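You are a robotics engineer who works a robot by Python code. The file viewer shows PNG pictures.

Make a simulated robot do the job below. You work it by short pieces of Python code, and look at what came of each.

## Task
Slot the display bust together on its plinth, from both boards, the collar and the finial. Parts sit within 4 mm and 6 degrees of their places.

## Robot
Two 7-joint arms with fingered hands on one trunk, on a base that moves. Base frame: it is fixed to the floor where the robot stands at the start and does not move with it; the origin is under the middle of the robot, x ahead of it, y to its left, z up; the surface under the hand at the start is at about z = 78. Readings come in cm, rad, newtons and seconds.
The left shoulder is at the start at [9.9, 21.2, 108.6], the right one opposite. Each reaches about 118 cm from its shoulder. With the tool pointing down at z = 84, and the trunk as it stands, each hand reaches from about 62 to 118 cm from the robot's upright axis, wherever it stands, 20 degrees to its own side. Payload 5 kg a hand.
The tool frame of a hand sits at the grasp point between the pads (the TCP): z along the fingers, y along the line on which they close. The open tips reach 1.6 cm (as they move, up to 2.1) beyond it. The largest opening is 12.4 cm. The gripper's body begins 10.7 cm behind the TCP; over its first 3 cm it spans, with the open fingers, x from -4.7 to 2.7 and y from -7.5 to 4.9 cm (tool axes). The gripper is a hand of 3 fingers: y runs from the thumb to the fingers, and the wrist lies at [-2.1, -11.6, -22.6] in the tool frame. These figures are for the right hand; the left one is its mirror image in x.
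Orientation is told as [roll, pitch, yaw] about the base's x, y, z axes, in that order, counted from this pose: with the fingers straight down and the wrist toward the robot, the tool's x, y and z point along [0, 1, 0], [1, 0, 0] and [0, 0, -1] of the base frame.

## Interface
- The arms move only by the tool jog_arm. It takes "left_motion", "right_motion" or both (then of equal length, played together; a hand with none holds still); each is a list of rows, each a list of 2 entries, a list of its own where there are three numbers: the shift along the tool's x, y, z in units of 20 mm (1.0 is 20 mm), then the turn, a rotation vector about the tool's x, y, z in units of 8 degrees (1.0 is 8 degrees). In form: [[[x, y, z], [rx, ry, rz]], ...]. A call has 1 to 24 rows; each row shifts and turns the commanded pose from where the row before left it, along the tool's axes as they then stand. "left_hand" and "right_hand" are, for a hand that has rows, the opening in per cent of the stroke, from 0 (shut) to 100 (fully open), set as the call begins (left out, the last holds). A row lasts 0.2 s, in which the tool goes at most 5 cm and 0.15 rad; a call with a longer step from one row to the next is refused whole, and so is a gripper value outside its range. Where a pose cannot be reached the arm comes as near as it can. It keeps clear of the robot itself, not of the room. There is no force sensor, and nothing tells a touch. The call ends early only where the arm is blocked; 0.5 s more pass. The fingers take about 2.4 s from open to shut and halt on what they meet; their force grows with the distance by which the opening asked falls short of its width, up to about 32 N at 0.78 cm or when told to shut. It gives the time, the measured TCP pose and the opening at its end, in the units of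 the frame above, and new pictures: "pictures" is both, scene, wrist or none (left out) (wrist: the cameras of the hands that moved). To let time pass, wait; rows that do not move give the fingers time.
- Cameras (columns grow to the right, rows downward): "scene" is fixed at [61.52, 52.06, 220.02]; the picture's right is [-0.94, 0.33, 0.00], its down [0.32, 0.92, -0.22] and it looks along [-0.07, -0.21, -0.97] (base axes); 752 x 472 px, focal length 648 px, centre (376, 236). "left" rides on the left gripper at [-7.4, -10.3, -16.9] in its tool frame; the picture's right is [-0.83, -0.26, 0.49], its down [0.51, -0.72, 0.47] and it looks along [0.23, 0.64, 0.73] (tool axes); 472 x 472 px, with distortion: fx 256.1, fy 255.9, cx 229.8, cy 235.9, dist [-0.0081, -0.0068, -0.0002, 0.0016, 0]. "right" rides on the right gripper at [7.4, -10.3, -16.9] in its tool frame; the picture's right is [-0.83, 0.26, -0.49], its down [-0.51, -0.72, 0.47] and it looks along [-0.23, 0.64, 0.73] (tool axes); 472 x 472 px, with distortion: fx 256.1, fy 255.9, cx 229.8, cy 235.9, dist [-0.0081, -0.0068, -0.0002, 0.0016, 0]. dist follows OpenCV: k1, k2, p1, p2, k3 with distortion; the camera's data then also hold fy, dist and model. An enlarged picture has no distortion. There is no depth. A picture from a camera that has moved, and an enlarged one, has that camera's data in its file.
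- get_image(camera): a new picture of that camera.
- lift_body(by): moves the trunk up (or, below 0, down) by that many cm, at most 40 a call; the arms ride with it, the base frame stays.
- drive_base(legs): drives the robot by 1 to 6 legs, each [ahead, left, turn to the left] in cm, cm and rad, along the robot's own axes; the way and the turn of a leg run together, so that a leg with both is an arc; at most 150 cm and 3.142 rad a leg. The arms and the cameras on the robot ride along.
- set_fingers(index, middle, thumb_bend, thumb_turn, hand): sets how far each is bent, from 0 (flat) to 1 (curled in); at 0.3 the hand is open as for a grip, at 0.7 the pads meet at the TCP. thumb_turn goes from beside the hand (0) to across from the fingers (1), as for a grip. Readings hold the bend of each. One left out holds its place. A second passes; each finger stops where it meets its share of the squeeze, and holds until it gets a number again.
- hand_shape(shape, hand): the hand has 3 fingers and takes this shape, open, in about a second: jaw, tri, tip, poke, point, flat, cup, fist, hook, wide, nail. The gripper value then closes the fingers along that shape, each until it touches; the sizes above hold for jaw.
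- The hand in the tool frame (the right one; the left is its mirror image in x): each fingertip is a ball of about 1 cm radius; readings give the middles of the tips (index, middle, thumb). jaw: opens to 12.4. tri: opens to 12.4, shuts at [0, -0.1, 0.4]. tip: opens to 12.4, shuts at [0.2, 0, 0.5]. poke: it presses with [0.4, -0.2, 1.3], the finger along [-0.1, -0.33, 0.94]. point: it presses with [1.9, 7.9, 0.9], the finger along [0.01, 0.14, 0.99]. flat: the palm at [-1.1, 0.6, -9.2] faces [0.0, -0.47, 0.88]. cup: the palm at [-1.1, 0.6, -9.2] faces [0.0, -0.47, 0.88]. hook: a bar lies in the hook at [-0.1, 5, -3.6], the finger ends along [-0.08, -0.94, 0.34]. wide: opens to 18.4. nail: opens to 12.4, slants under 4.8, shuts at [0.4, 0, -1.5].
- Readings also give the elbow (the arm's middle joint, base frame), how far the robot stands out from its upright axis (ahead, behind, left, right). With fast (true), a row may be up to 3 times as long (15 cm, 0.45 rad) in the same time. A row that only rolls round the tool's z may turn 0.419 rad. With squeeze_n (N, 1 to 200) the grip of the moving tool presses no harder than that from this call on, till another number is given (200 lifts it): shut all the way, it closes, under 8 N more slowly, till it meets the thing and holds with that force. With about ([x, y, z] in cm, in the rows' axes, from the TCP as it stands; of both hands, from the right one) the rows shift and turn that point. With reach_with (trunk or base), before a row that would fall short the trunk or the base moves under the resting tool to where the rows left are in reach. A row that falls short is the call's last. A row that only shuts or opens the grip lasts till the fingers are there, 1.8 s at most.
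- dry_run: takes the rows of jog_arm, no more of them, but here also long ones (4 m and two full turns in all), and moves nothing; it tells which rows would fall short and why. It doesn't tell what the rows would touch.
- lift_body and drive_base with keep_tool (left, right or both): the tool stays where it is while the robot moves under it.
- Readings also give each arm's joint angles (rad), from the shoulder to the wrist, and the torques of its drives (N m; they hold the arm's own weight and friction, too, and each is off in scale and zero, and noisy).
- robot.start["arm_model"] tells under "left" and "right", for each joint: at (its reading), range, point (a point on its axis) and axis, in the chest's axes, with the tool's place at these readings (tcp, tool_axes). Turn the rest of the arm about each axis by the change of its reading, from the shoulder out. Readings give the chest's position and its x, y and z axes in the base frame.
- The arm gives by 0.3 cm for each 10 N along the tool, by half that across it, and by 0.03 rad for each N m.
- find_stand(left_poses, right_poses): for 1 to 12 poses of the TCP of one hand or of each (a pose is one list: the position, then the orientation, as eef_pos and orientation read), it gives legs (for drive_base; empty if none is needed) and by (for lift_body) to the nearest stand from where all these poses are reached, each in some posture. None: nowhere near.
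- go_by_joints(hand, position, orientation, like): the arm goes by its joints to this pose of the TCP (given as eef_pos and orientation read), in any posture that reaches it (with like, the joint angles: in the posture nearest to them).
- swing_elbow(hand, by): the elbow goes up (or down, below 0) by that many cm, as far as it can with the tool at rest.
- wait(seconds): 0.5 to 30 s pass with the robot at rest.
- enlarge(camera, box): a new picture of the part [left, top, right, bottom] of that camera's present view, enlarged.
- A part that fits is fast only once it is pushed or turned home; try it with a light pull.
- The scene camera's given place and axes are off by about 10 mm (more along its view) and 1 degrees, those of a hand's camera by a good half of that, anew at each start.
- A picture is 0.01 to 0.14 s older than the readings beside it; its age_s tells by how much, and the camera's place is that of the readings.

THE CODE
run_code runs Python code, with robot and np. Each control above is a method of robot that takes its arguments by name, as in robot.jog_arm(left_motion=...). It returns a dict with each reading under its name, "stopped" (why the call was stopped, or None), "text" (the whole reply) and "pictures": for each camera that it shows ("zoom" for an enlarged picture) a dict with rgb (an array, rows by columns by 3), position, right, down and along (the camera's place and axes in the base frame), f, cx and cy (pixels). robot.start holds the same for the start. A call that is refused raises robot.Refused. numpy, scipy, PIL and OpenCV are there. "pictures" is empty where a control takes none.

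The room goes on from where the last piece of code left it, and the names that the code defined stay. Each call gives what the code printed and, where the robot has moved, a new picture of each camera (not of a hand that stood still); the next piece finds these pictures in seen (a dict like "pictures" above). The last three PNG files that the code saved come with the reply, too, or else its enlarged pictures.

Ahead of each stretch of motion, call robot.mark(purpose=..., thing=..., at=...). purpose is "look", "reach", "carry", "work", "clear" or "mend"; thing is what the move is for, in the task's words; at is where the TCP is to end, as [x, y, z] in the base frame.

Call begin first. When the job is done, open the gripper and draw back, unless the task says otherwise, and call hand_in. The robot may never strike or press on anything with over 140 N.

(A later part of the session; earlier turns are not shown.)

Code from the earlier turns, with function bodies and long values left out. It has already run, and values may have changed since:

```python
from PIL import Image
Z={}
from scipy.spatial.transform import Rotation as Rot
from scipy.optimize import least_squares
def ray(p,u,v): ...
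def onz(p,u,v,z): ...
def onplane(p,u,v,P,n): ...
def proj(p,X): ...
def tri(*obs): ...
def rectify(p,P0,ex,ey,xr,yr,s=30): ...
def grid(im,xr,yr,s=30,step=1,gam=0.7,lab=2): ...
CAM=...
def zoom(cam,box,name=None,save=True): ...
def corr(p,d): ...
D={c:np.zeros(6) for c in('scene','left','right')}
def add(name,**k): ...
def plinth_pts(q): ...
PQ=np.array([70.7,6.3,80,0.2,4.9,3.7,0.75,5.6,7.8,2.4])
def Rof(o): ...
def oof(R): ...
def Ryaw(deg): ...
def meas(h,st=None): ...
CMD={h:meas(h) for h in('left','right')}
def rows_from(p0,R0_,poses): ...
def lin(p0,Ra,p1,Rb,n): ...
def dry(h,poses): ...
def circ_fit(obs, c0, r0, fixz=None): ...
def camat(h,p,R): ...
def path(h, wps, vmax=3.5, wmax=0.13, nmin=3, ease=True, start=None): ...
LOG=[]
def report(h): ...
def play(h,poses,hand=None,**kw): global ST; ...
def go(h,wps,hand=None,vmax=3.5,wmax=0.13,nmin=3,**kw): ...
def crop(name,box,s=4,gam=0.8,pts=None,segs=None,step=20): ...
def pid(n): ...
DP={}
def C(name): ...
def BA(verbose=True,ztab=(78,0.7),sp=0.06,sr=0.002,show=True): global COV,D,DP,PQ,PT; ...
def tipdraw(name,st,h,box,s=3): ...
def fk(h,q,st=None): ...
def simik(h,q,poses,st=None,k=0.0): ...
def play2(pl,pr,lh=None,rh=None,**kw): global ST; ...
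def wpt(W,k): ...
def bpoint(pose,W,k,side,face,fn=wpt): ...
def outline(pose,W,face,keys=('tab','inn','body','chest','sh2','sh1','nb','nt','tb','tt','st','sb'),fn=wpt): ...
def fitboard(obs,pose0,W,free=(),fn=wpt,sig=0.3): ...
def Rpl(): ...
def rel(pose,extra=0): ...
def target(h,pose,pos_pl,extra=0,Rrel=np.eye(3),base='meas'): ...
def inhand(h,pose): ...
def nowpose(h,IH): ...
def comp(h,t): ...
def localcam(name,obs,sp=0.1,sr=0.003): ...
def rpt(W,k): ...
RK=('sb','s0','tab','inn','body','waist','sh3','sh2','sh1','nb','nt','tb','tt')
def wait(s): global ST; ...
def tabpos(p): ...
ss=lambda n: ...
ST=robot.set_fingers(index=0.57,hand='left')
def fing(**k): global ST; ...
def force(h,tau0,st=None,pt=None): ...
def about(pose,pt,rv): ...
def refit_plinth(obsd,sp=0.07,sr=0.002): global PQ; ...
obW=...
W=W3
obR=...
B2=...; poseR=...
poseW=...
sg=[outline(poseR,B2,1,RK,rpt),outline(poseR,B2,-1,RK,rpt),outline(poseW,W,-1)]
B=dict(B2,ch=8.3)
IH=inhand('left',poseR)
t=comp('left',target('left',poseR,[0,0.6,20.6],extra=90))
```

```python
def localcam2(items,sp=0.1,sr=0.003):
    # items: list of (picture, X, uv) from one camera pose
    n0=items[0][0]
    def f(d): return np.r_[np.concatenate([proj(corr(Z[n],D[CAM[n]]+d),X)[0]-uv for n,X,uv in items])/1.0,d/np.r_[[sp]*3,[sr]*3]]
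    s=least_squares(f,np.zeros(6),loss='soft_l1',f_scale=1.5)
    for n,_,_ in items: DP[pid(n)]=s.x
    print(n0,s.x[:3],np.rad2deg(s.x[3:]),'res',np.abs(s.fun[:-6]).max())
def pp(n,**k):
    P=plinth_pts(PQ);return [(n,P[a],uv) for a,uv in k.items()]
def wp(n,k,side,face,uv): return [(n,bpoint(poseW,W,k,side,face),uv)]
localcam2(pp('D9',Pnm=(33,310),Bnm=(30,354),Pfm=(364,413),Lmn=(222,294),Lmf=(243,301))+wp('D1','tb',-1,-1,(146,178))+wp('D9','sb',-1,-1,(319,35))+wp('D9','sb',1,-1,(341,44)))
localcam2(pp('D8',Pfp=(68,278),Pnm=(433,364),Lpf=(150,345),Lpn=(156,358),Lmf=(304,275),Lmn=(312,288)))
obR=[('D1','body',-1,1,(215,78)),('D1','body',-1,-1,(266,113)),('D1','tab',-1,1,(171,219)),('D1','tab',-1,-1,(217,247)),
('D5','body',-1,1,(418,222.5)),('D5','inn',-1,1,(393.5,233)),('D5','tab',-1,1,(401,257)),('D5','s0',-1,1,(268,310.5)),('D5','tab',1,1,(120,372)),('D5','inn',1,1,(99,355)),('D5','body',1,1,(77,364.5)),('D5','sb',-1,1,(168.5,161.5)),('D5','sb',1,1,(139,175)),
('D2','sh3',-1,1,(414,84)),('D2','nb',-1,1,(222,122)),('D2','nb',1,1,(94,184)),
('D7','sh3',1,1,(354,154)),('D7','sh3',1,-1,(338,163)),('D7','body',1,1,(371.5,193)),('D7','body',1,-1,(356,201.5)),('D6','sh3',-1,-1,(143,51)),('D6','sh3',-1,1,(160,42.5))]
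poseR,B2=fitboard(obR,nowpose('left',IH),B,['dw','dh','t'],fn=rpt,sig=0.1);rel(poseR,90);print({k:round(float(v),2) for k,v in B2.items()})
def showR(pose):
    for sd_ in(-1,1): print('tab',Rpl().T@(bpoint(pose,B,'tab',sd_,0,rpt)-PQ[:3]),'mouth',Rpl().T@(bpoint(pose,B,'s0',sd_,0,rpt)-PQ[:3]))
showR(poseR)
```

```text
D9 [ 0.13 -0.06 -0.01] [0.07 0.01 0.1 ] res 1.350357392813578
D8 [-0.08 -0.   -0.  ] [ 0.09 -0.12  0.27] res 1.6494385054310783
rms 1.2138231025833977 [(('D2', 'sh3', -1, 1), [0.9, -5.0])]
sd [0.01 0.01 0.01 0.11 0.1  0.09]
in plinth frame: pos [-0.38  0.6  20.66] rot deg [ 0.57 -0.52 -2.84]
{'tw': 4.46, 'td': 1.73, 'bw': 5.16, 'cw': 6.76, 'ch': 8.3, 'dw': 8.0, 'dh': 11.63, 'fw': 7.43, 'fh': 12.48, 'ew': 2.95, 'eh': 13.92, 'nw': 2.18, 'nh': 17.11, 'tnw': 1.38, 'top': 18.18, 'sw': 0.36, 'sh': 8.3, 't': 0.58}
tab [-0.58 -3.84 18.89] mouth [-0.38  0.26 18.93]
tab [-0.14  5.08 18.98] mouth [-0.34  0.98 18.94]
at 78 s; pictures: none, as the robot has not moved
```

```python
B=B2;IH=inhand('left',poseR)
t=comp('left',target('left',poseR,[0,0.6,20.45],extra=90));print(t[0]-CMD['left'][0],np.rad2deg(oof(t[1])))
robot.mark(purpose='carry',thing='red board',at=list(t[0]-[0,0,1.0]))
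play('left',lin(*CMD['left'],*t,3)+[(t[0]-[0,0,z],t[1]) for z in (0.15,0.4,0.7,1.0)])
rel(nowpose('left',IH),90);print(ST['left_fingertips'],ST['left_joint torques'])
def lookR(tag,rb,lb=(235,245,355,365)):
    zoom('right',list(rb),tag+'1',save=False);zoom('left',list(lb),tag+'5',save=False);zoom('scene',[205,135,330,214],tag+'6',save=False);zoom('left',[185,190,385,390],tag+'2',save=False)
    ps=nowpose('left',IH);sg=[outline(ps,B,1,RK,rpt),outline(ps,B,-1,RK,rpt)]
    Image.fromarray(np.hstack([crop(tag+'1',(0,0,472,472),1.9,gam=0.5,segs=sg,step=40),crop(tag+'5',(0,0,472,472),1.9,gam=0.5,segs=sg[:1],step=40)])).save('a.png')
    crop(tag+'6',(100,0,500,472),2,gam=0.5,step=40,segs=sg).save('b.png')
lookR('E',(150,25,240,115))
```

```text
[ 0.27  0.18 -0.25] [-5.86 -3.85 13.28]
left at [ 68.66  10.65 111.76] rpy [-5.73 -3.9  13.35] | err [-0.07  0.23  0.13] [ 0.14 -0.01  0.08] gap 0.02 t 79.8
in plinth frame: pos [-0.03  0.82 19.42] rot deg [ 0.11 -0.12 -0.13]
[[-1.2, 0.57, 0.47], [1.6, 0.97, 0.54], [-0.21, -1.29, 0.33]] [21.18, 8.05, 14.31, -10.62, -1.01, 0.34, 0.24]
at 80 s; pictures: scene, left, a.png, b.png
```

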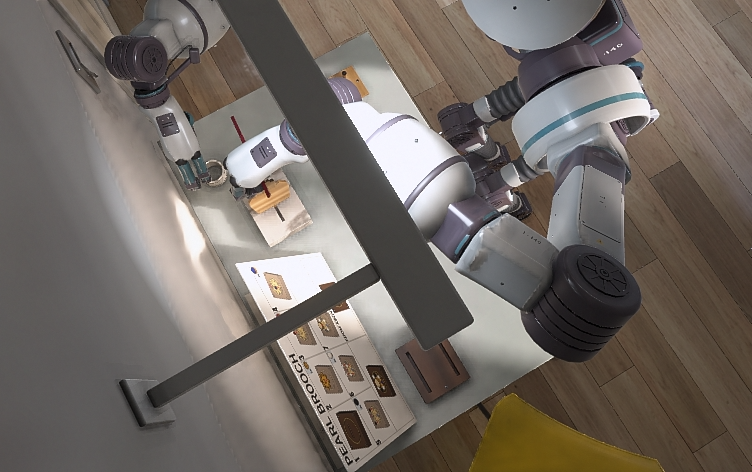

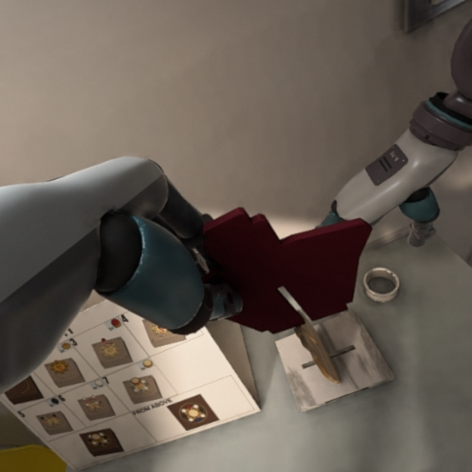

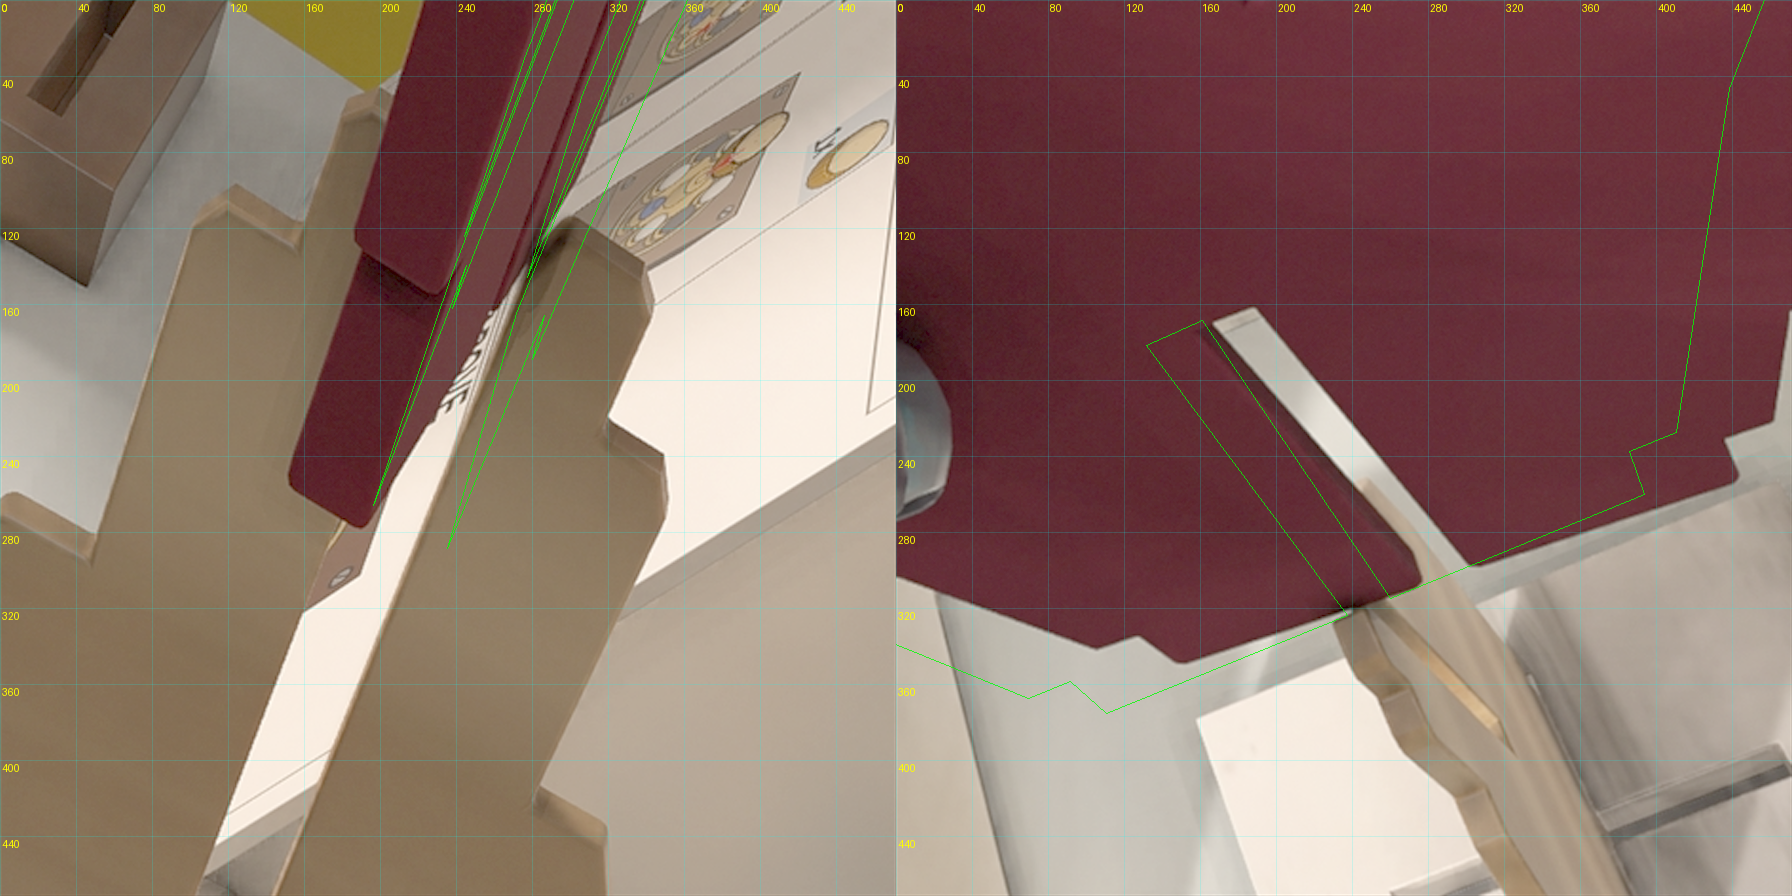

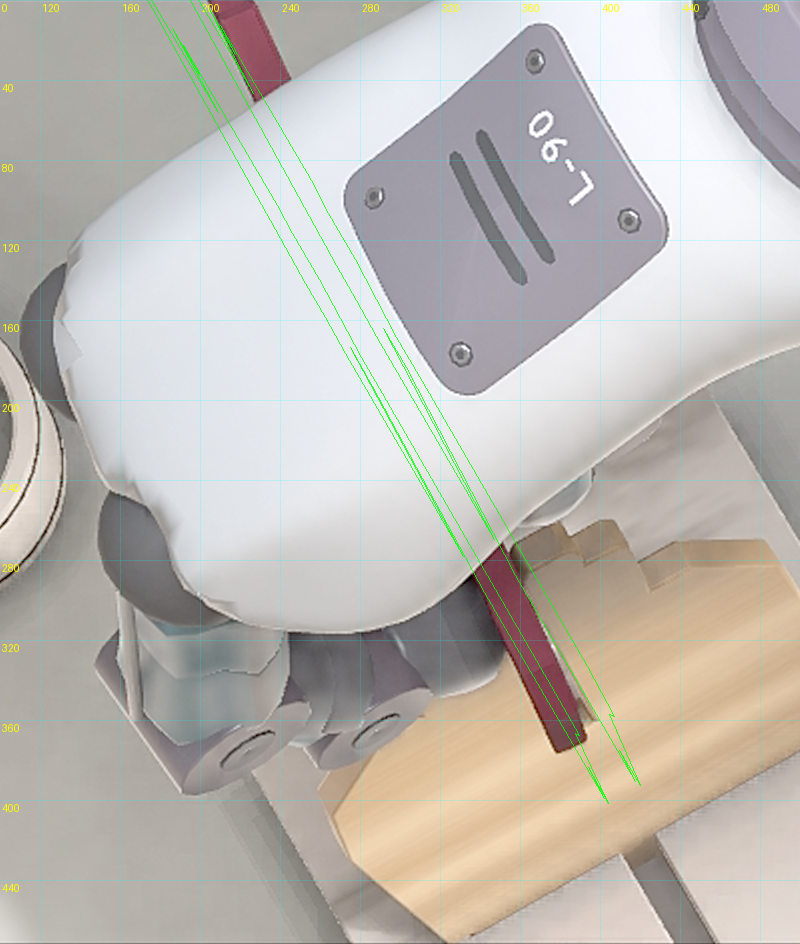

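```python
zoom('scene',[205,108,330,187],'E7',save=False);zoom('left',[255,255,405,405],'E8',save=False);zoom('right',[65,130,205,270],'E9',save=False)
Image.fromarray(np.hstack([crop('E7',(130,20,330,220),4,gam=0.5),crop('E6',(280,220,480,420),4,gam=0.5)])).save('c.png')
Image.fromarray(np.hstack([crop('E2',(0,0,472,472),2,gam=0.5,step=40),crop('E8',(0,0,472,472),2,gam=0.7,step=40)])).save('b.png')
print(ST['left_bend'],ST['left_finger_gap'])
```

```text
[0.7, 0.7, 0.69, 1.0] 0.02
at 80 s; pictures: c.png, b.png
```

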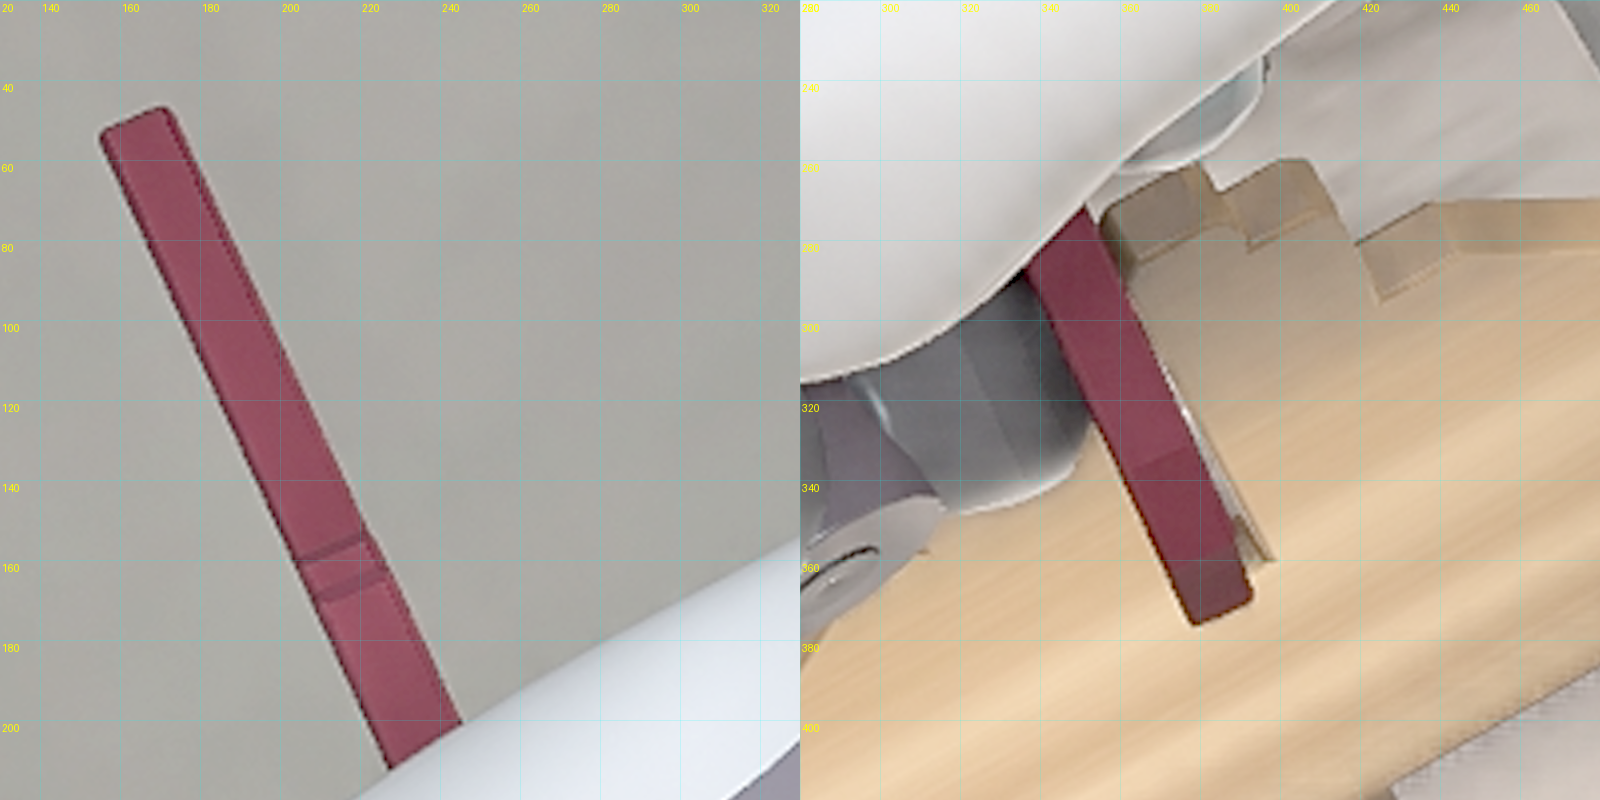

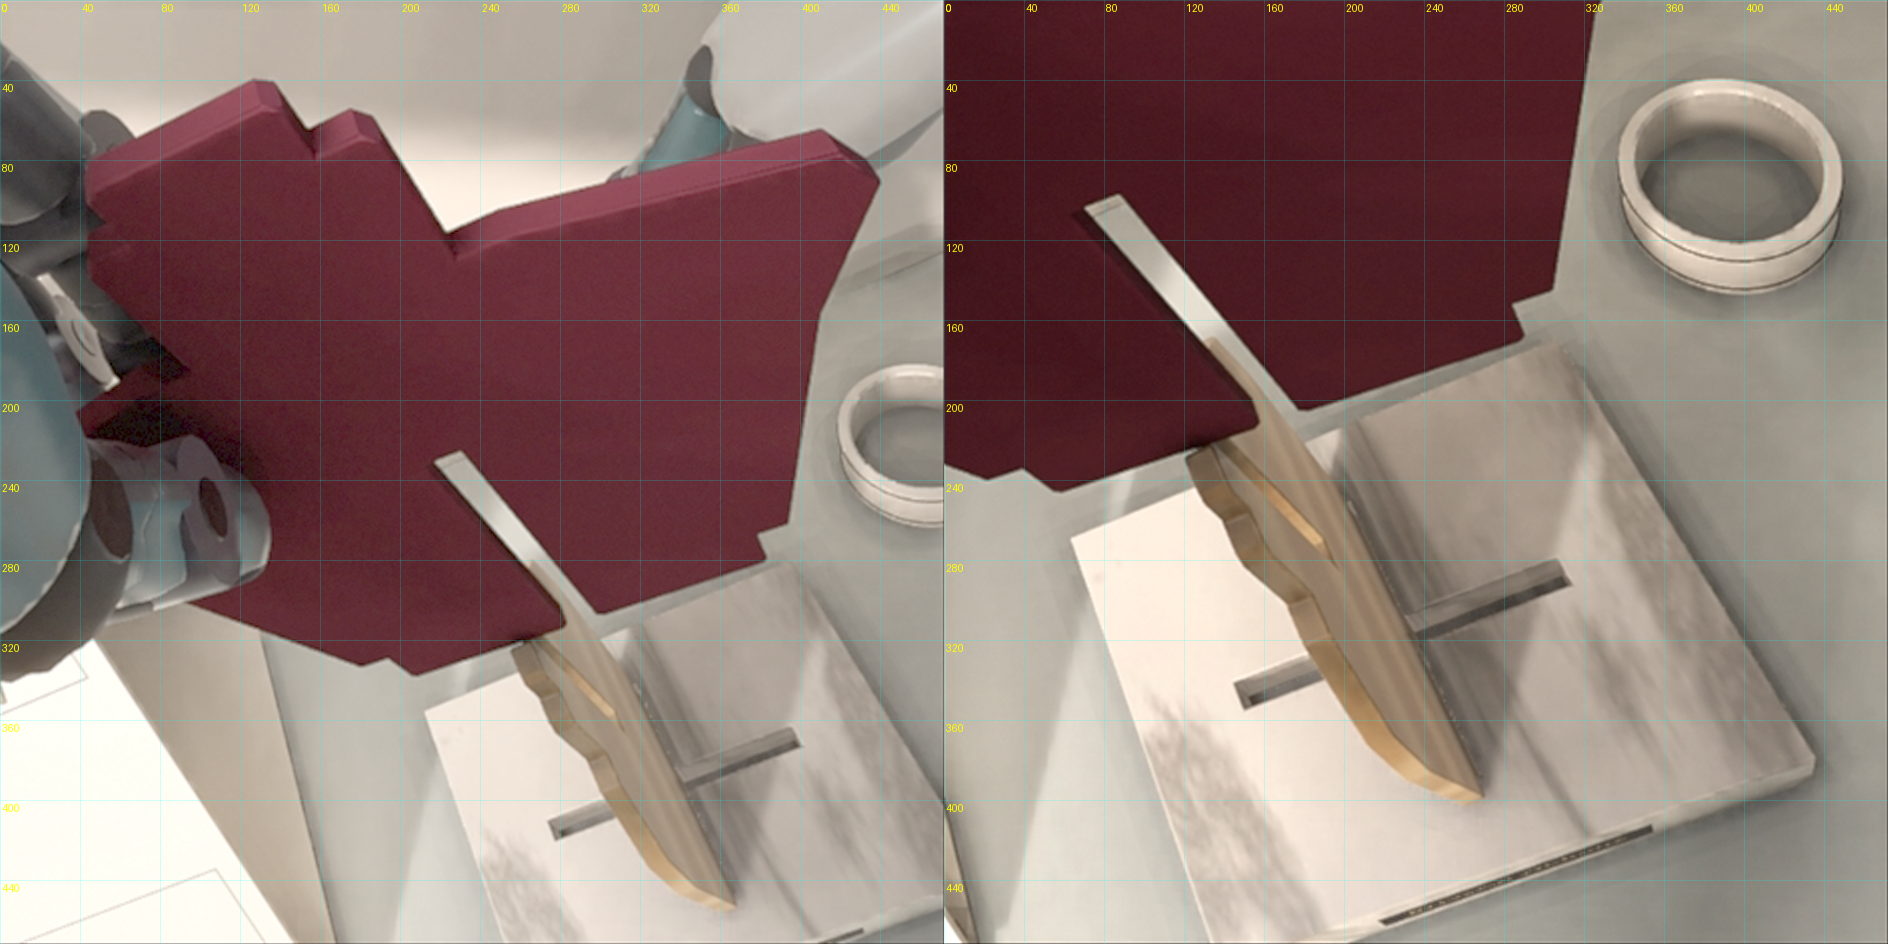

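```python
localcam2(wp('E1','tb',-1,-1,(156,132))+wp('E1','tb',1,-1,(317,228))+wp('E1','nb',-1,-1,(48,298))+wp('E1','nb',1,-1,(281,427))+pp('E9',Pnm=(33,310),Bnm=(30,354),Pfm=(364,413),Lmn=(222,294),Lmf=(243,301)))
localcam2(pp('E8',Pfp=(63,269),Pnm=(435.5,376),Lpf=(144.5,342),Lpn=(150,355.5),Lmf=(307,279),Lmn=(314.5,292)))
obR=[('E1','body',-1,1,(186,125)),('E1','body',-1,-1,(231.5,156)),('E1','tab',-1,1,(151,255)),('E1','tab',-1,-1,(191.5,279)),
('E5','body',-1,1,(462,221.5)),('E5','inn',-1,1,(436,230.5)),('E5','tab',-1,1,(444.5,252.5)),('E5','s0',-1,1,(302.5,299.5)),('E5','tab',1,1,(149.5,350.5)),('E5','inn',1,1,(127.5,334)),('E5','body',1,1,(106,342)),('E5','sb',-1,1,(189,161.5)),('E5','sb',1,1,(161,171)),
('E2','sh3',-1,1,(440,91)),('E2','nb',-1,1,(228,129)),('E2','nb',1,1,(95,185)),
('E6','sh3',1,1,(389,355)),('E6','sh3',1,-1,(373,363)),('E6','body',1,1,(394,369)),('E6','body',1,-1,(378,377)),('E7','sh3',-1,-1,(154,53)),('E7','sh3',-1,1,(172,45.5))]
poseR,_=fitboard(obR,nowpose('left',IH),B,fn=rpt);rel(poseR,90);showR(poseR)
p,R=meas('left');Rb=Rot.from_rotvec(poseR[3:]).as_matrix()
print('board frame: tips',[Rb.T@(p+R@np.array(t)-poseR[:3]) for t in ST['left_fingertips']])
print('old',[IH[1].T@(np.array(t)-IH[0]) for t in LOG[-2]['left_fingertips']])
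```

```text
E1 [ 0.11 -0.09  0.03] [ 0.02 -0.    0.04] res 3.1813424298572954
E8 [-0.04  0.02  0.  ] [ 0.03 -0.01  0.24] res 2.308622373898345
rms 1.1617494172720735 [(('E5', 'sb', 1, 1), [-1.7, 4.2]), (('E2', 'sh3', -1, 1), [0.8, -3.4])]
sd [0.01 0.01 0.01 0.09 0.09 0.09]
in plinth frame: pos [-0.18 -0.31 19.69] rot deg [-3.46 -1.22 -5.39]
tab [-0.57 -4.86 18.23] mouth [-0.18 -0.78 17.99]
tab [ 0.28  4.02 17.7 ] mouth [-0.11 -0.06 17.95]
board frame: tips [array([ 3.05, -0.83, 11.06]), array([ 5.87, -0.9 , 10.91]), array([ 3.81,  1.14, 11.07])]
old [array([ 3.11, -0.88, 11.03]), array([ 5.26, -0.94, 10.99]), array([ 3.75,  1.1 , 11.  ])]
at 80 s; pictures: none, as the robot has not moved
```

```python
IH=inhand('left',poseR)
t=comp('left',target('left',poseR,[0,0.6,19.3],extra=90));print(t[0]-CMD['left'][0],np.rad2deg(oof(t[1])))
robot.mark(purpose='carry',thing='red board',at=list(t[0]-[0,0,5.0]))
play('left',lin(*CMD['left'],*t,4)+[(t[0]-[0,0,z],t[1]) for z in (0.4,1.1,2.0,3.0,4.0,4.7,5.0)],squeeze_n=14)
rel(nowpose('left',IH),90);print(ST['left_fingertips'],ST['left_joint torques'])
lookR('F',(130,60,240,170),(235,235,375,375))
```

```text
[-0.06  0.24 -0.12] [-2.32 -2.89 18.47]
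left at [ 68.67  10.69 106.51] rpy [-2.06 -2.69 18.51] | err [0.   0.03 0.01] [0.18 0.27 0.05] gap 0.02 t 82.4
in plinth frame: pos [-0.03  0.41 14.17] rot deg [ 0.1   0.26 -0.02]
[[-0.89, 0.6, 0.52], [1.6, 0.97, 0.54], [-0.06, -1.35, 0.4]] [23.51, 4.3, 14.9, -10.06, -1.13, 0.12, 0.23]
at 82 s; pictures: scene, left, a.png, b.png
```

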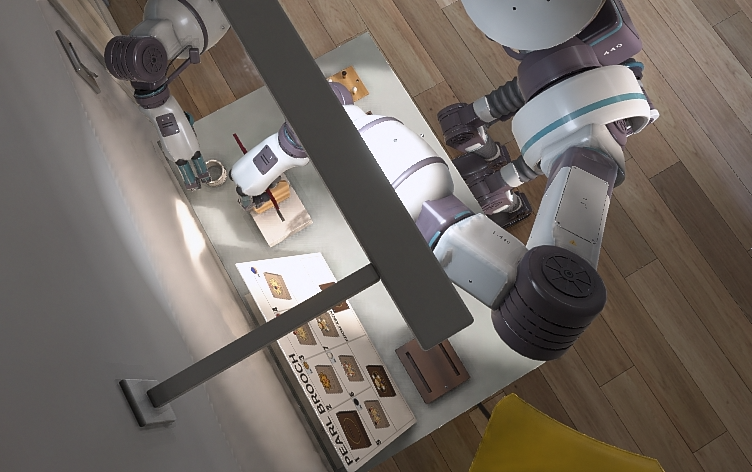

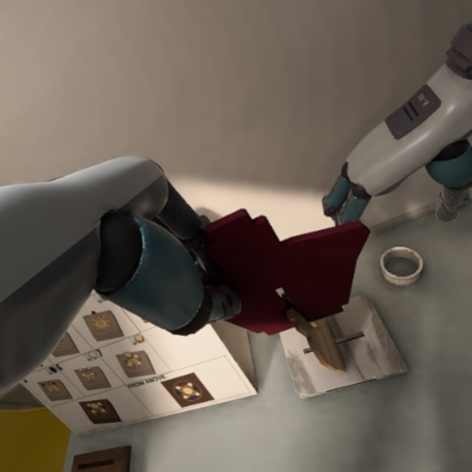

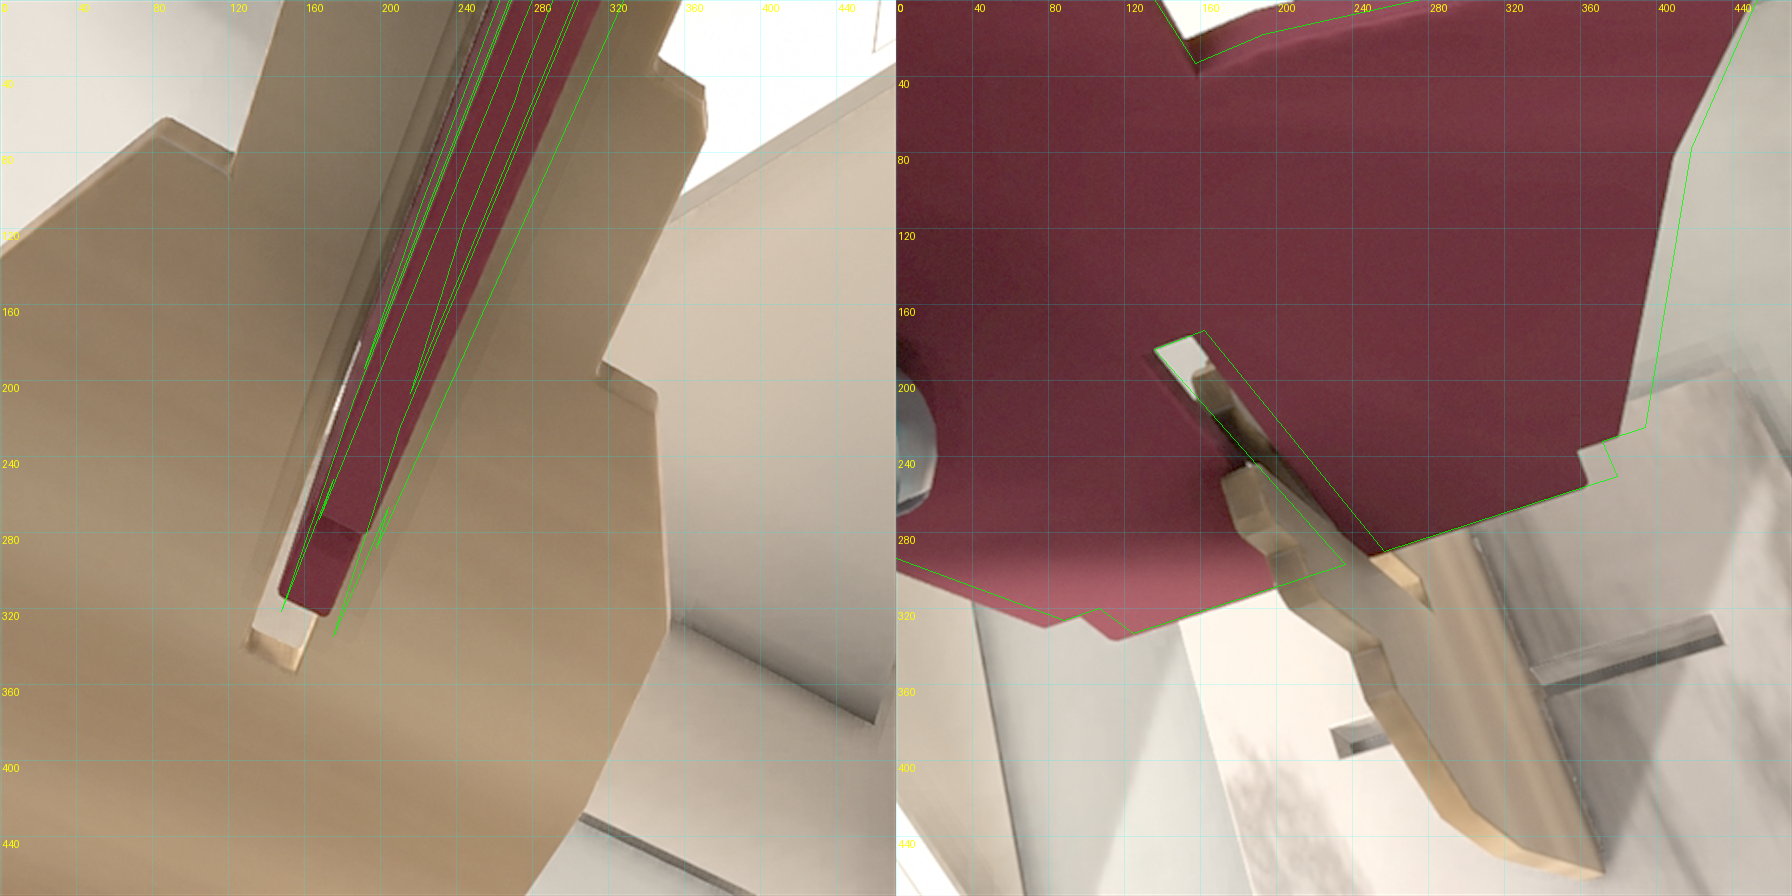

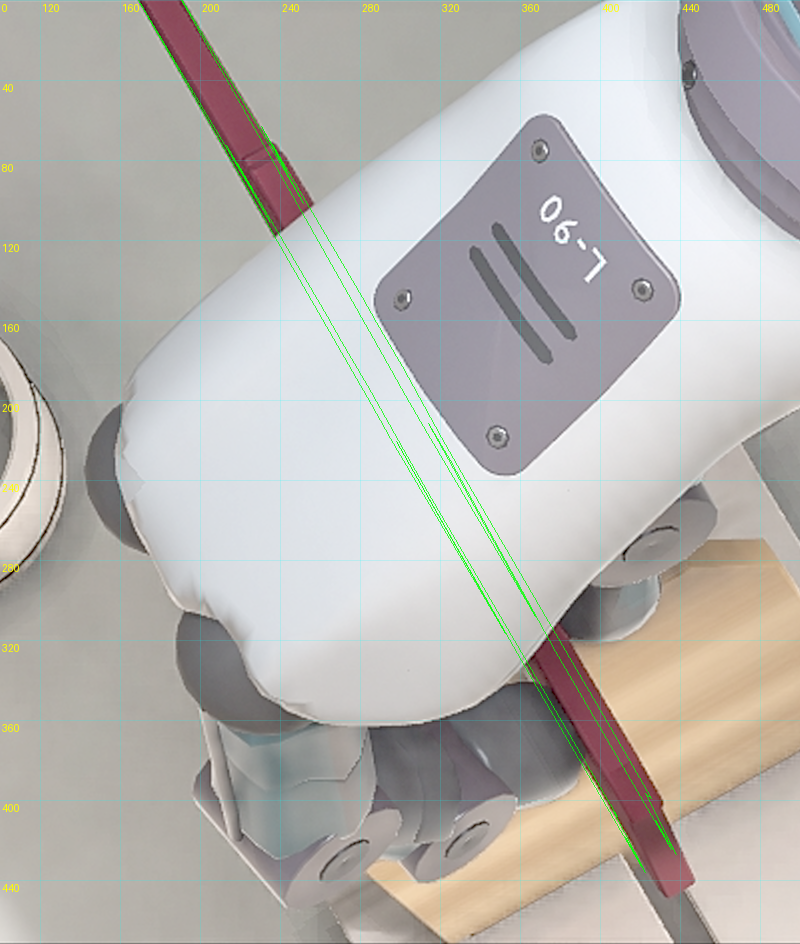

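```python
localcam2(wp('F1','nb',-1,-1,(120.5,94))+wp('F1','nb',1,-1,(313.5,198.5))+wp('F1','sb',-1,-1,(128,343))+wp('F1','sb',1,-1,(156,355)))
localcam2(pp('F5',Lpf=(228.5,383.5),Lpn=(232.5,400),Lmf=(429.5,322.5),Lmn=(437,339))+wp('F5','sb',-1,-1,(283,322))+wp('F5','body',-1,-1,(373,461)))
obR=[('F1','body',-1,1,(169,270.5)),('F1','body',-1,-1,(193,282.5)),('F1','tab',-1,1,(146,313)),('F1','tab',-1,-1,(172,325)),
('F5','body',-1,1,(380.5,229)),('F5','inn',-1,1,(358.5,238)),('F5','tab',-1,1,(364.5,256)),('F5','s0',-1,1,(248.5,294)),('F5','tab',1,1,(114,338)),('F5','inn',1,1,(97.5,324)),('F5','body',1,1,(78,331)),('F5','sb',-1,1,(156,176.5)),('F5','sb',1,1,(131.5,186)),('F5','nb',-1,1,(159.5,38)),
('F6','body',1,1,(447,442)),('F6','body',1,-1,(433.5,449)),('F6','nt',-1,-1,(220,79)),('F6','nt',-1,1,(237,70))]
poseR,_=fitboard(obR,nowpose('left',IH),B,fn=rpt);rel(poseR,90);showR(poseR)
IH=inhand('left',poseR)
t=comp('left',target('left',poseR,[0,0.6,10.6],extra=90));print(t[0]-CMD['left'][0],np.rad2deg(oof(t[1])))
robot.mark(purpose='carry',thing='red board',at=list(t[0]))
go('left',[t],vmax=0.8)
rel(nowpose('left',IH),90);print(ST['left_fingertips'],ST['left_joint torques'])
lookR('G',(125,90,235,200),(235,235,375,375))
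```

```text
F1 [ 0.08 -0.08  0.07] [0.07 0.03 0.28] res 1.1571229909557132
F5 [-0.13  0.05 -0.  ] [-0.02 -0.1   0.1 ] res 1.1549412362181215
rms 1.558223197315092 [(('F1', 'body', -1, 1), [-3.8, -2.1]), (('F5', 's0', -1, 1), [-3.2, 0.8])]
sd [0.01 0.02 0.02 0.13 0.12 0.15]
in plinth frame: pos [-0.04  1.01 14.13] rot deg [1.58 0.12 0.41]
tab [-0.01 -3.4  12.28] mouth [-0.04  0.7  12.39]
tab [-0.08  5.52 12.52] mouth [-0.05  1.42 12.41]
[ 0.06 -0.09 -3.63] [-3.91 -2.83 18.14]
left at [ 68.73  10.78 102.86] rpy [-3.78 -2.58 18.05] | err [ 0.    0.2  -0.01] [ 0.04  0.28 -0.08] gap 0.02 t 84.1
in plinth frame: pos [ 0.02  0.75 10.59] rot deg [-0.14  0.04 -0.13]
[[-0.89, 0.6, 0.52], [1.6, 0.97, 0.54], [0.03, -1.33, 0.44]] [22.44, 5.66, 15.62, -10.07, -1.08, 0.14, 0.21]
at 84 s; pictures: scene, left, a.png, b.png
```

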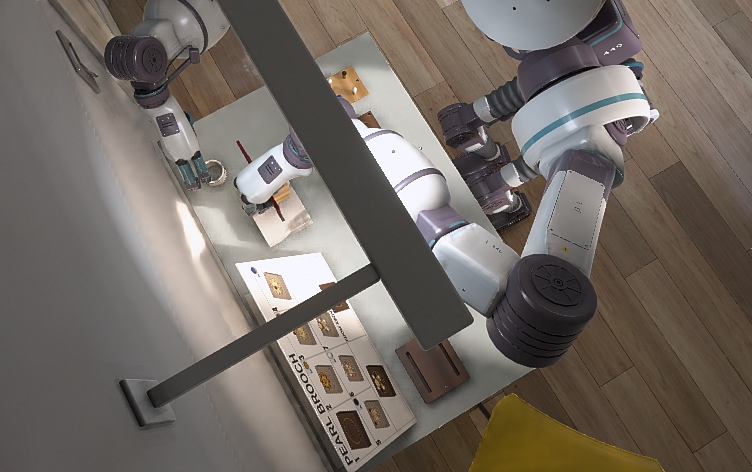

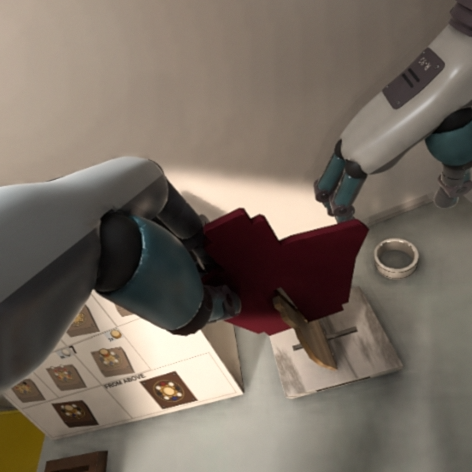

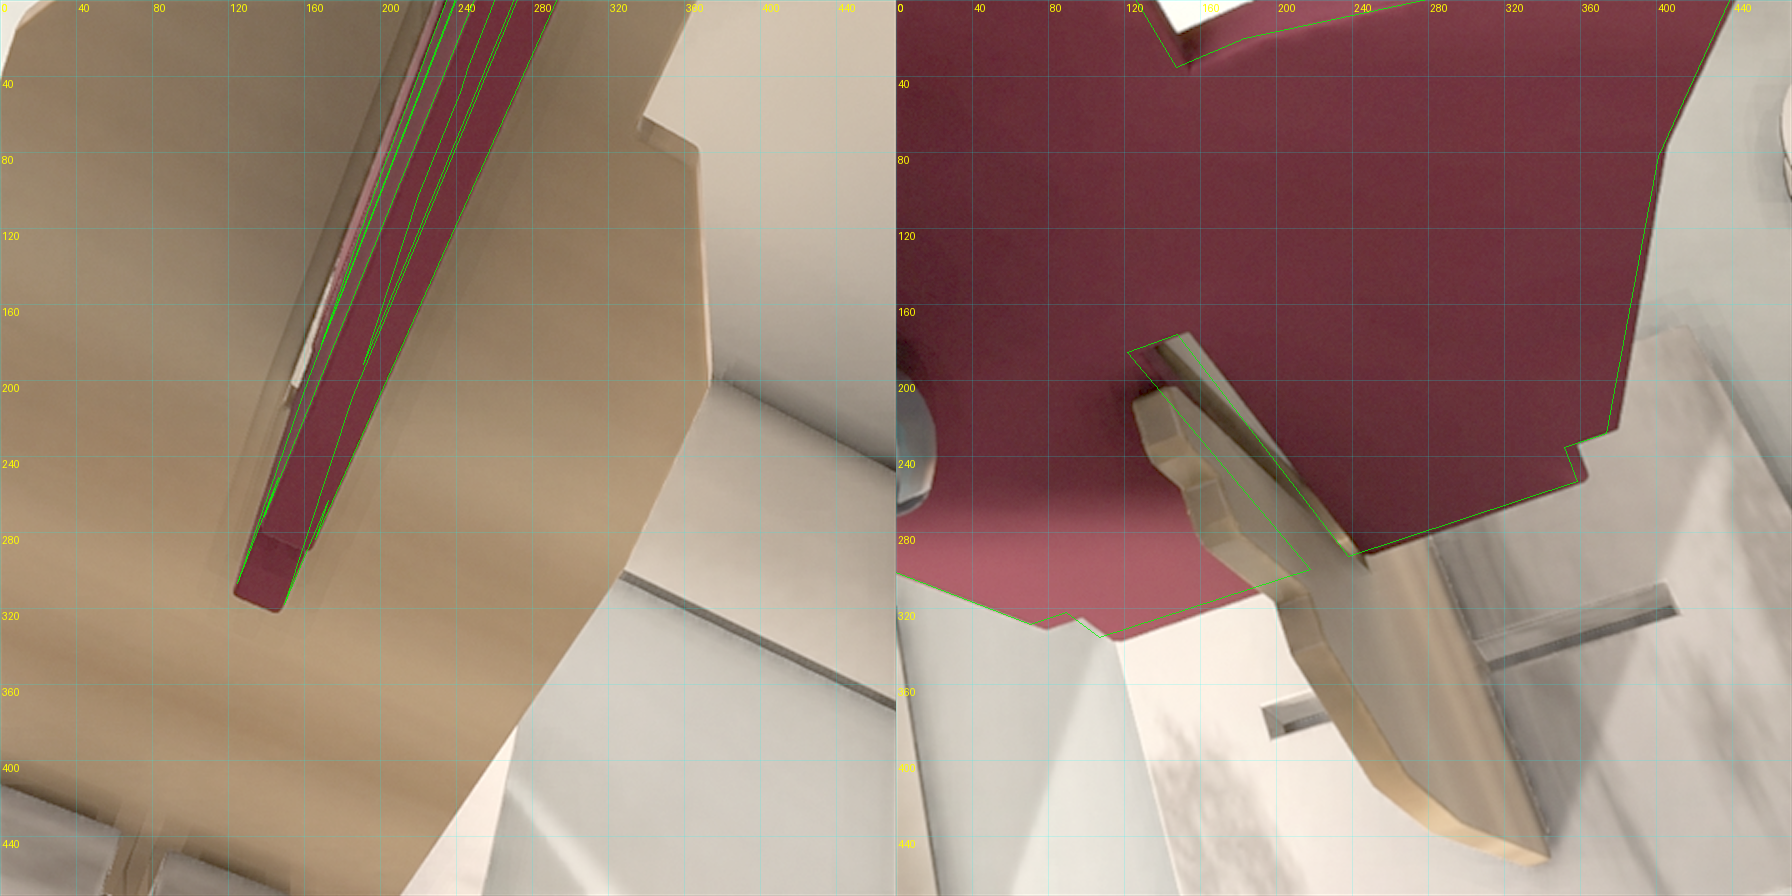

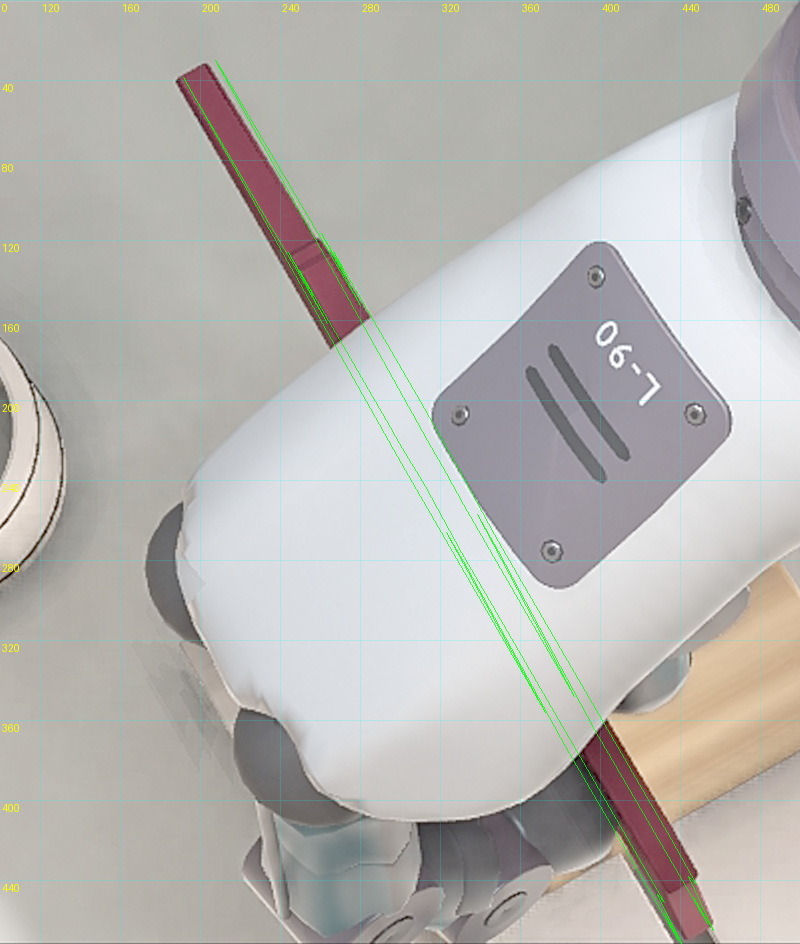

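```python
zoom('left',[268,280,348,360],'G7',save=False)
localcam2(pp('G5',Lpf=(192,372),Lpn=(197,389.5),Lmf=(405,306.5),Lmn=(413,323))+wp('G5','sb',-1,-1,(249,299.5))+wp('G5','body',-1,-1,(345,451.5)))
localcam2(wp('G1','nb',1,-1,(335,69))+wp('G1','sh1',1,-1,(366,87))+wp('G1','sh2',1,-1,(375,202)))
obR=[('G1','body',-1,1,(136,279)),('G1','body',-1,-1,(163,290)),('G1','tab',-1,1,(122,313)),('G1','tab',-1,-1,(147,323)),
('G5','body',-1,1,(380,226)),('G5','inn',-1,1,(358.5,234.5)),('G5','tab',-1,1,(365,253)),('G5','s0',-1,1,(247,293)),('G5','tab',1,1,(115,338)),('G5','inn',1,1,(98,325)),('G5','body',1,1,(79,331.5)),('G5','sb',-1,1,(154,174.5)),('G5','nb',-1,1,(155,36)),
('G6','sh3',-1,-1,(187,40)),('G6','sh3',-1,1,(203,31)),('G6','sh3',1,1,(449,437)),('G6','sh3',1,-1,(434,446))]
poseR,_=fitboard(obR,nowpose('left',IH),B,fn=rpt);rel(poseR,90);showR(poseR)
print('wood slot bottom',[Rpl().T@(bpoint(poseW,W,'sb',1,f)-PQ[:3]) for f in(-1,1)])
crop('G7',(0,0,472,472),2,gam=0.5,step=40).save('a.png')
```

```text
G5 [-0.11 -0.02 -0.02] [ 0.08 -0.1   0.08] res 1.170038913861788
G1 [ 0.07 -0.02 -0.02] [0.02 0.05 0.07] res 0.6550571878396454
rms 1.0301068801214417 [(('G5', 'sb', -1, 1), [2.5, 1.8])]
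sd [0.01 0.02 0.02 0.13 0.13 0.12]
in plinth frame: pos [ 0.02  0.68 10.57] rot deg [-0.19  0.13  0.66]
tab [ 0.07 -3.79  8.86] mouth [0.02 0.31 8.84]
tab [-0.04  5.14  8.83] mouth [0.01 1.03 8.84]
wood slot bottom [array([0.33, 0.34, 8.46]), array([0.32, 0.88, 8.43])]
at 84 s; pictures: a.png
```

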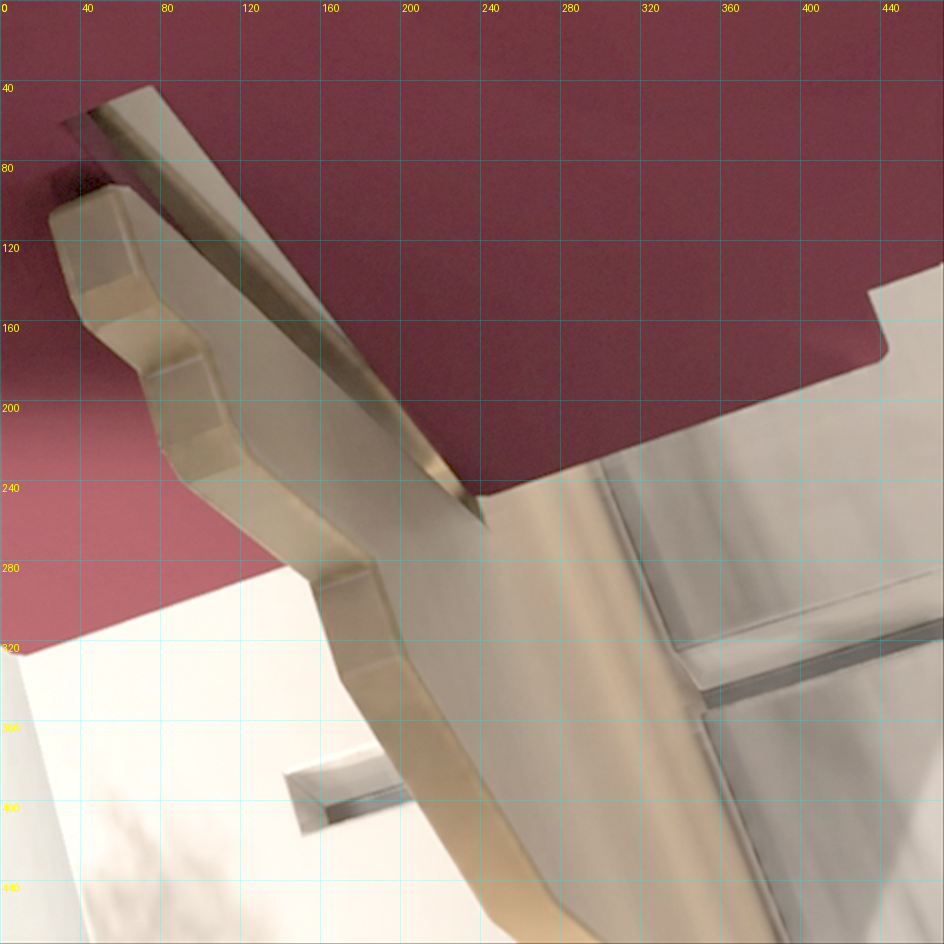

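```python
IH=inhand('left',poseR);tauR=ST['left_joint torques']
p,R=CMD['left'];d=Rpl()@np.array([0,-0.07,0])
robot.mark(purpose='carry',thing='red board',at=list(p-[0,0,1.5]))
play('left',[(p+d-[0,0,0.1],R)]+[(p+d*(1+max(0,z-0.5)*1.2)-[0,0,z],R) for z in (0.3,0.55,0.85,1.2,1.5)])
rel(nowpose('left',IH),90);print(ST['left_fingertips'],force('left',tauR))
lookR('H',(120,100,230,210),(235,235,375,375))
```

```text
left at [ 68.85  10.53 101.35] rpy [-3.84 -2.64 18.16] | err [ 0.09  0.1  -0.02] [0.   0.2  0.03] gap 0.02 t 85.6
in plinth frame: pos [0.11 0.4  9.06] rot deg [-0.24  0.07  0.77]
[[-0.89, 0.6, 0.52], [1.53, 1.07, 0.54], [0.03, -1.33, 0.44]] (array([-1.21,  3.41,  1.09]), array([ 0.67,  0.28, -0.81,  0.16, -0.09,  0.69,  0.18]))
at 86 s; pictures: scene, left, a.png, b.png
```

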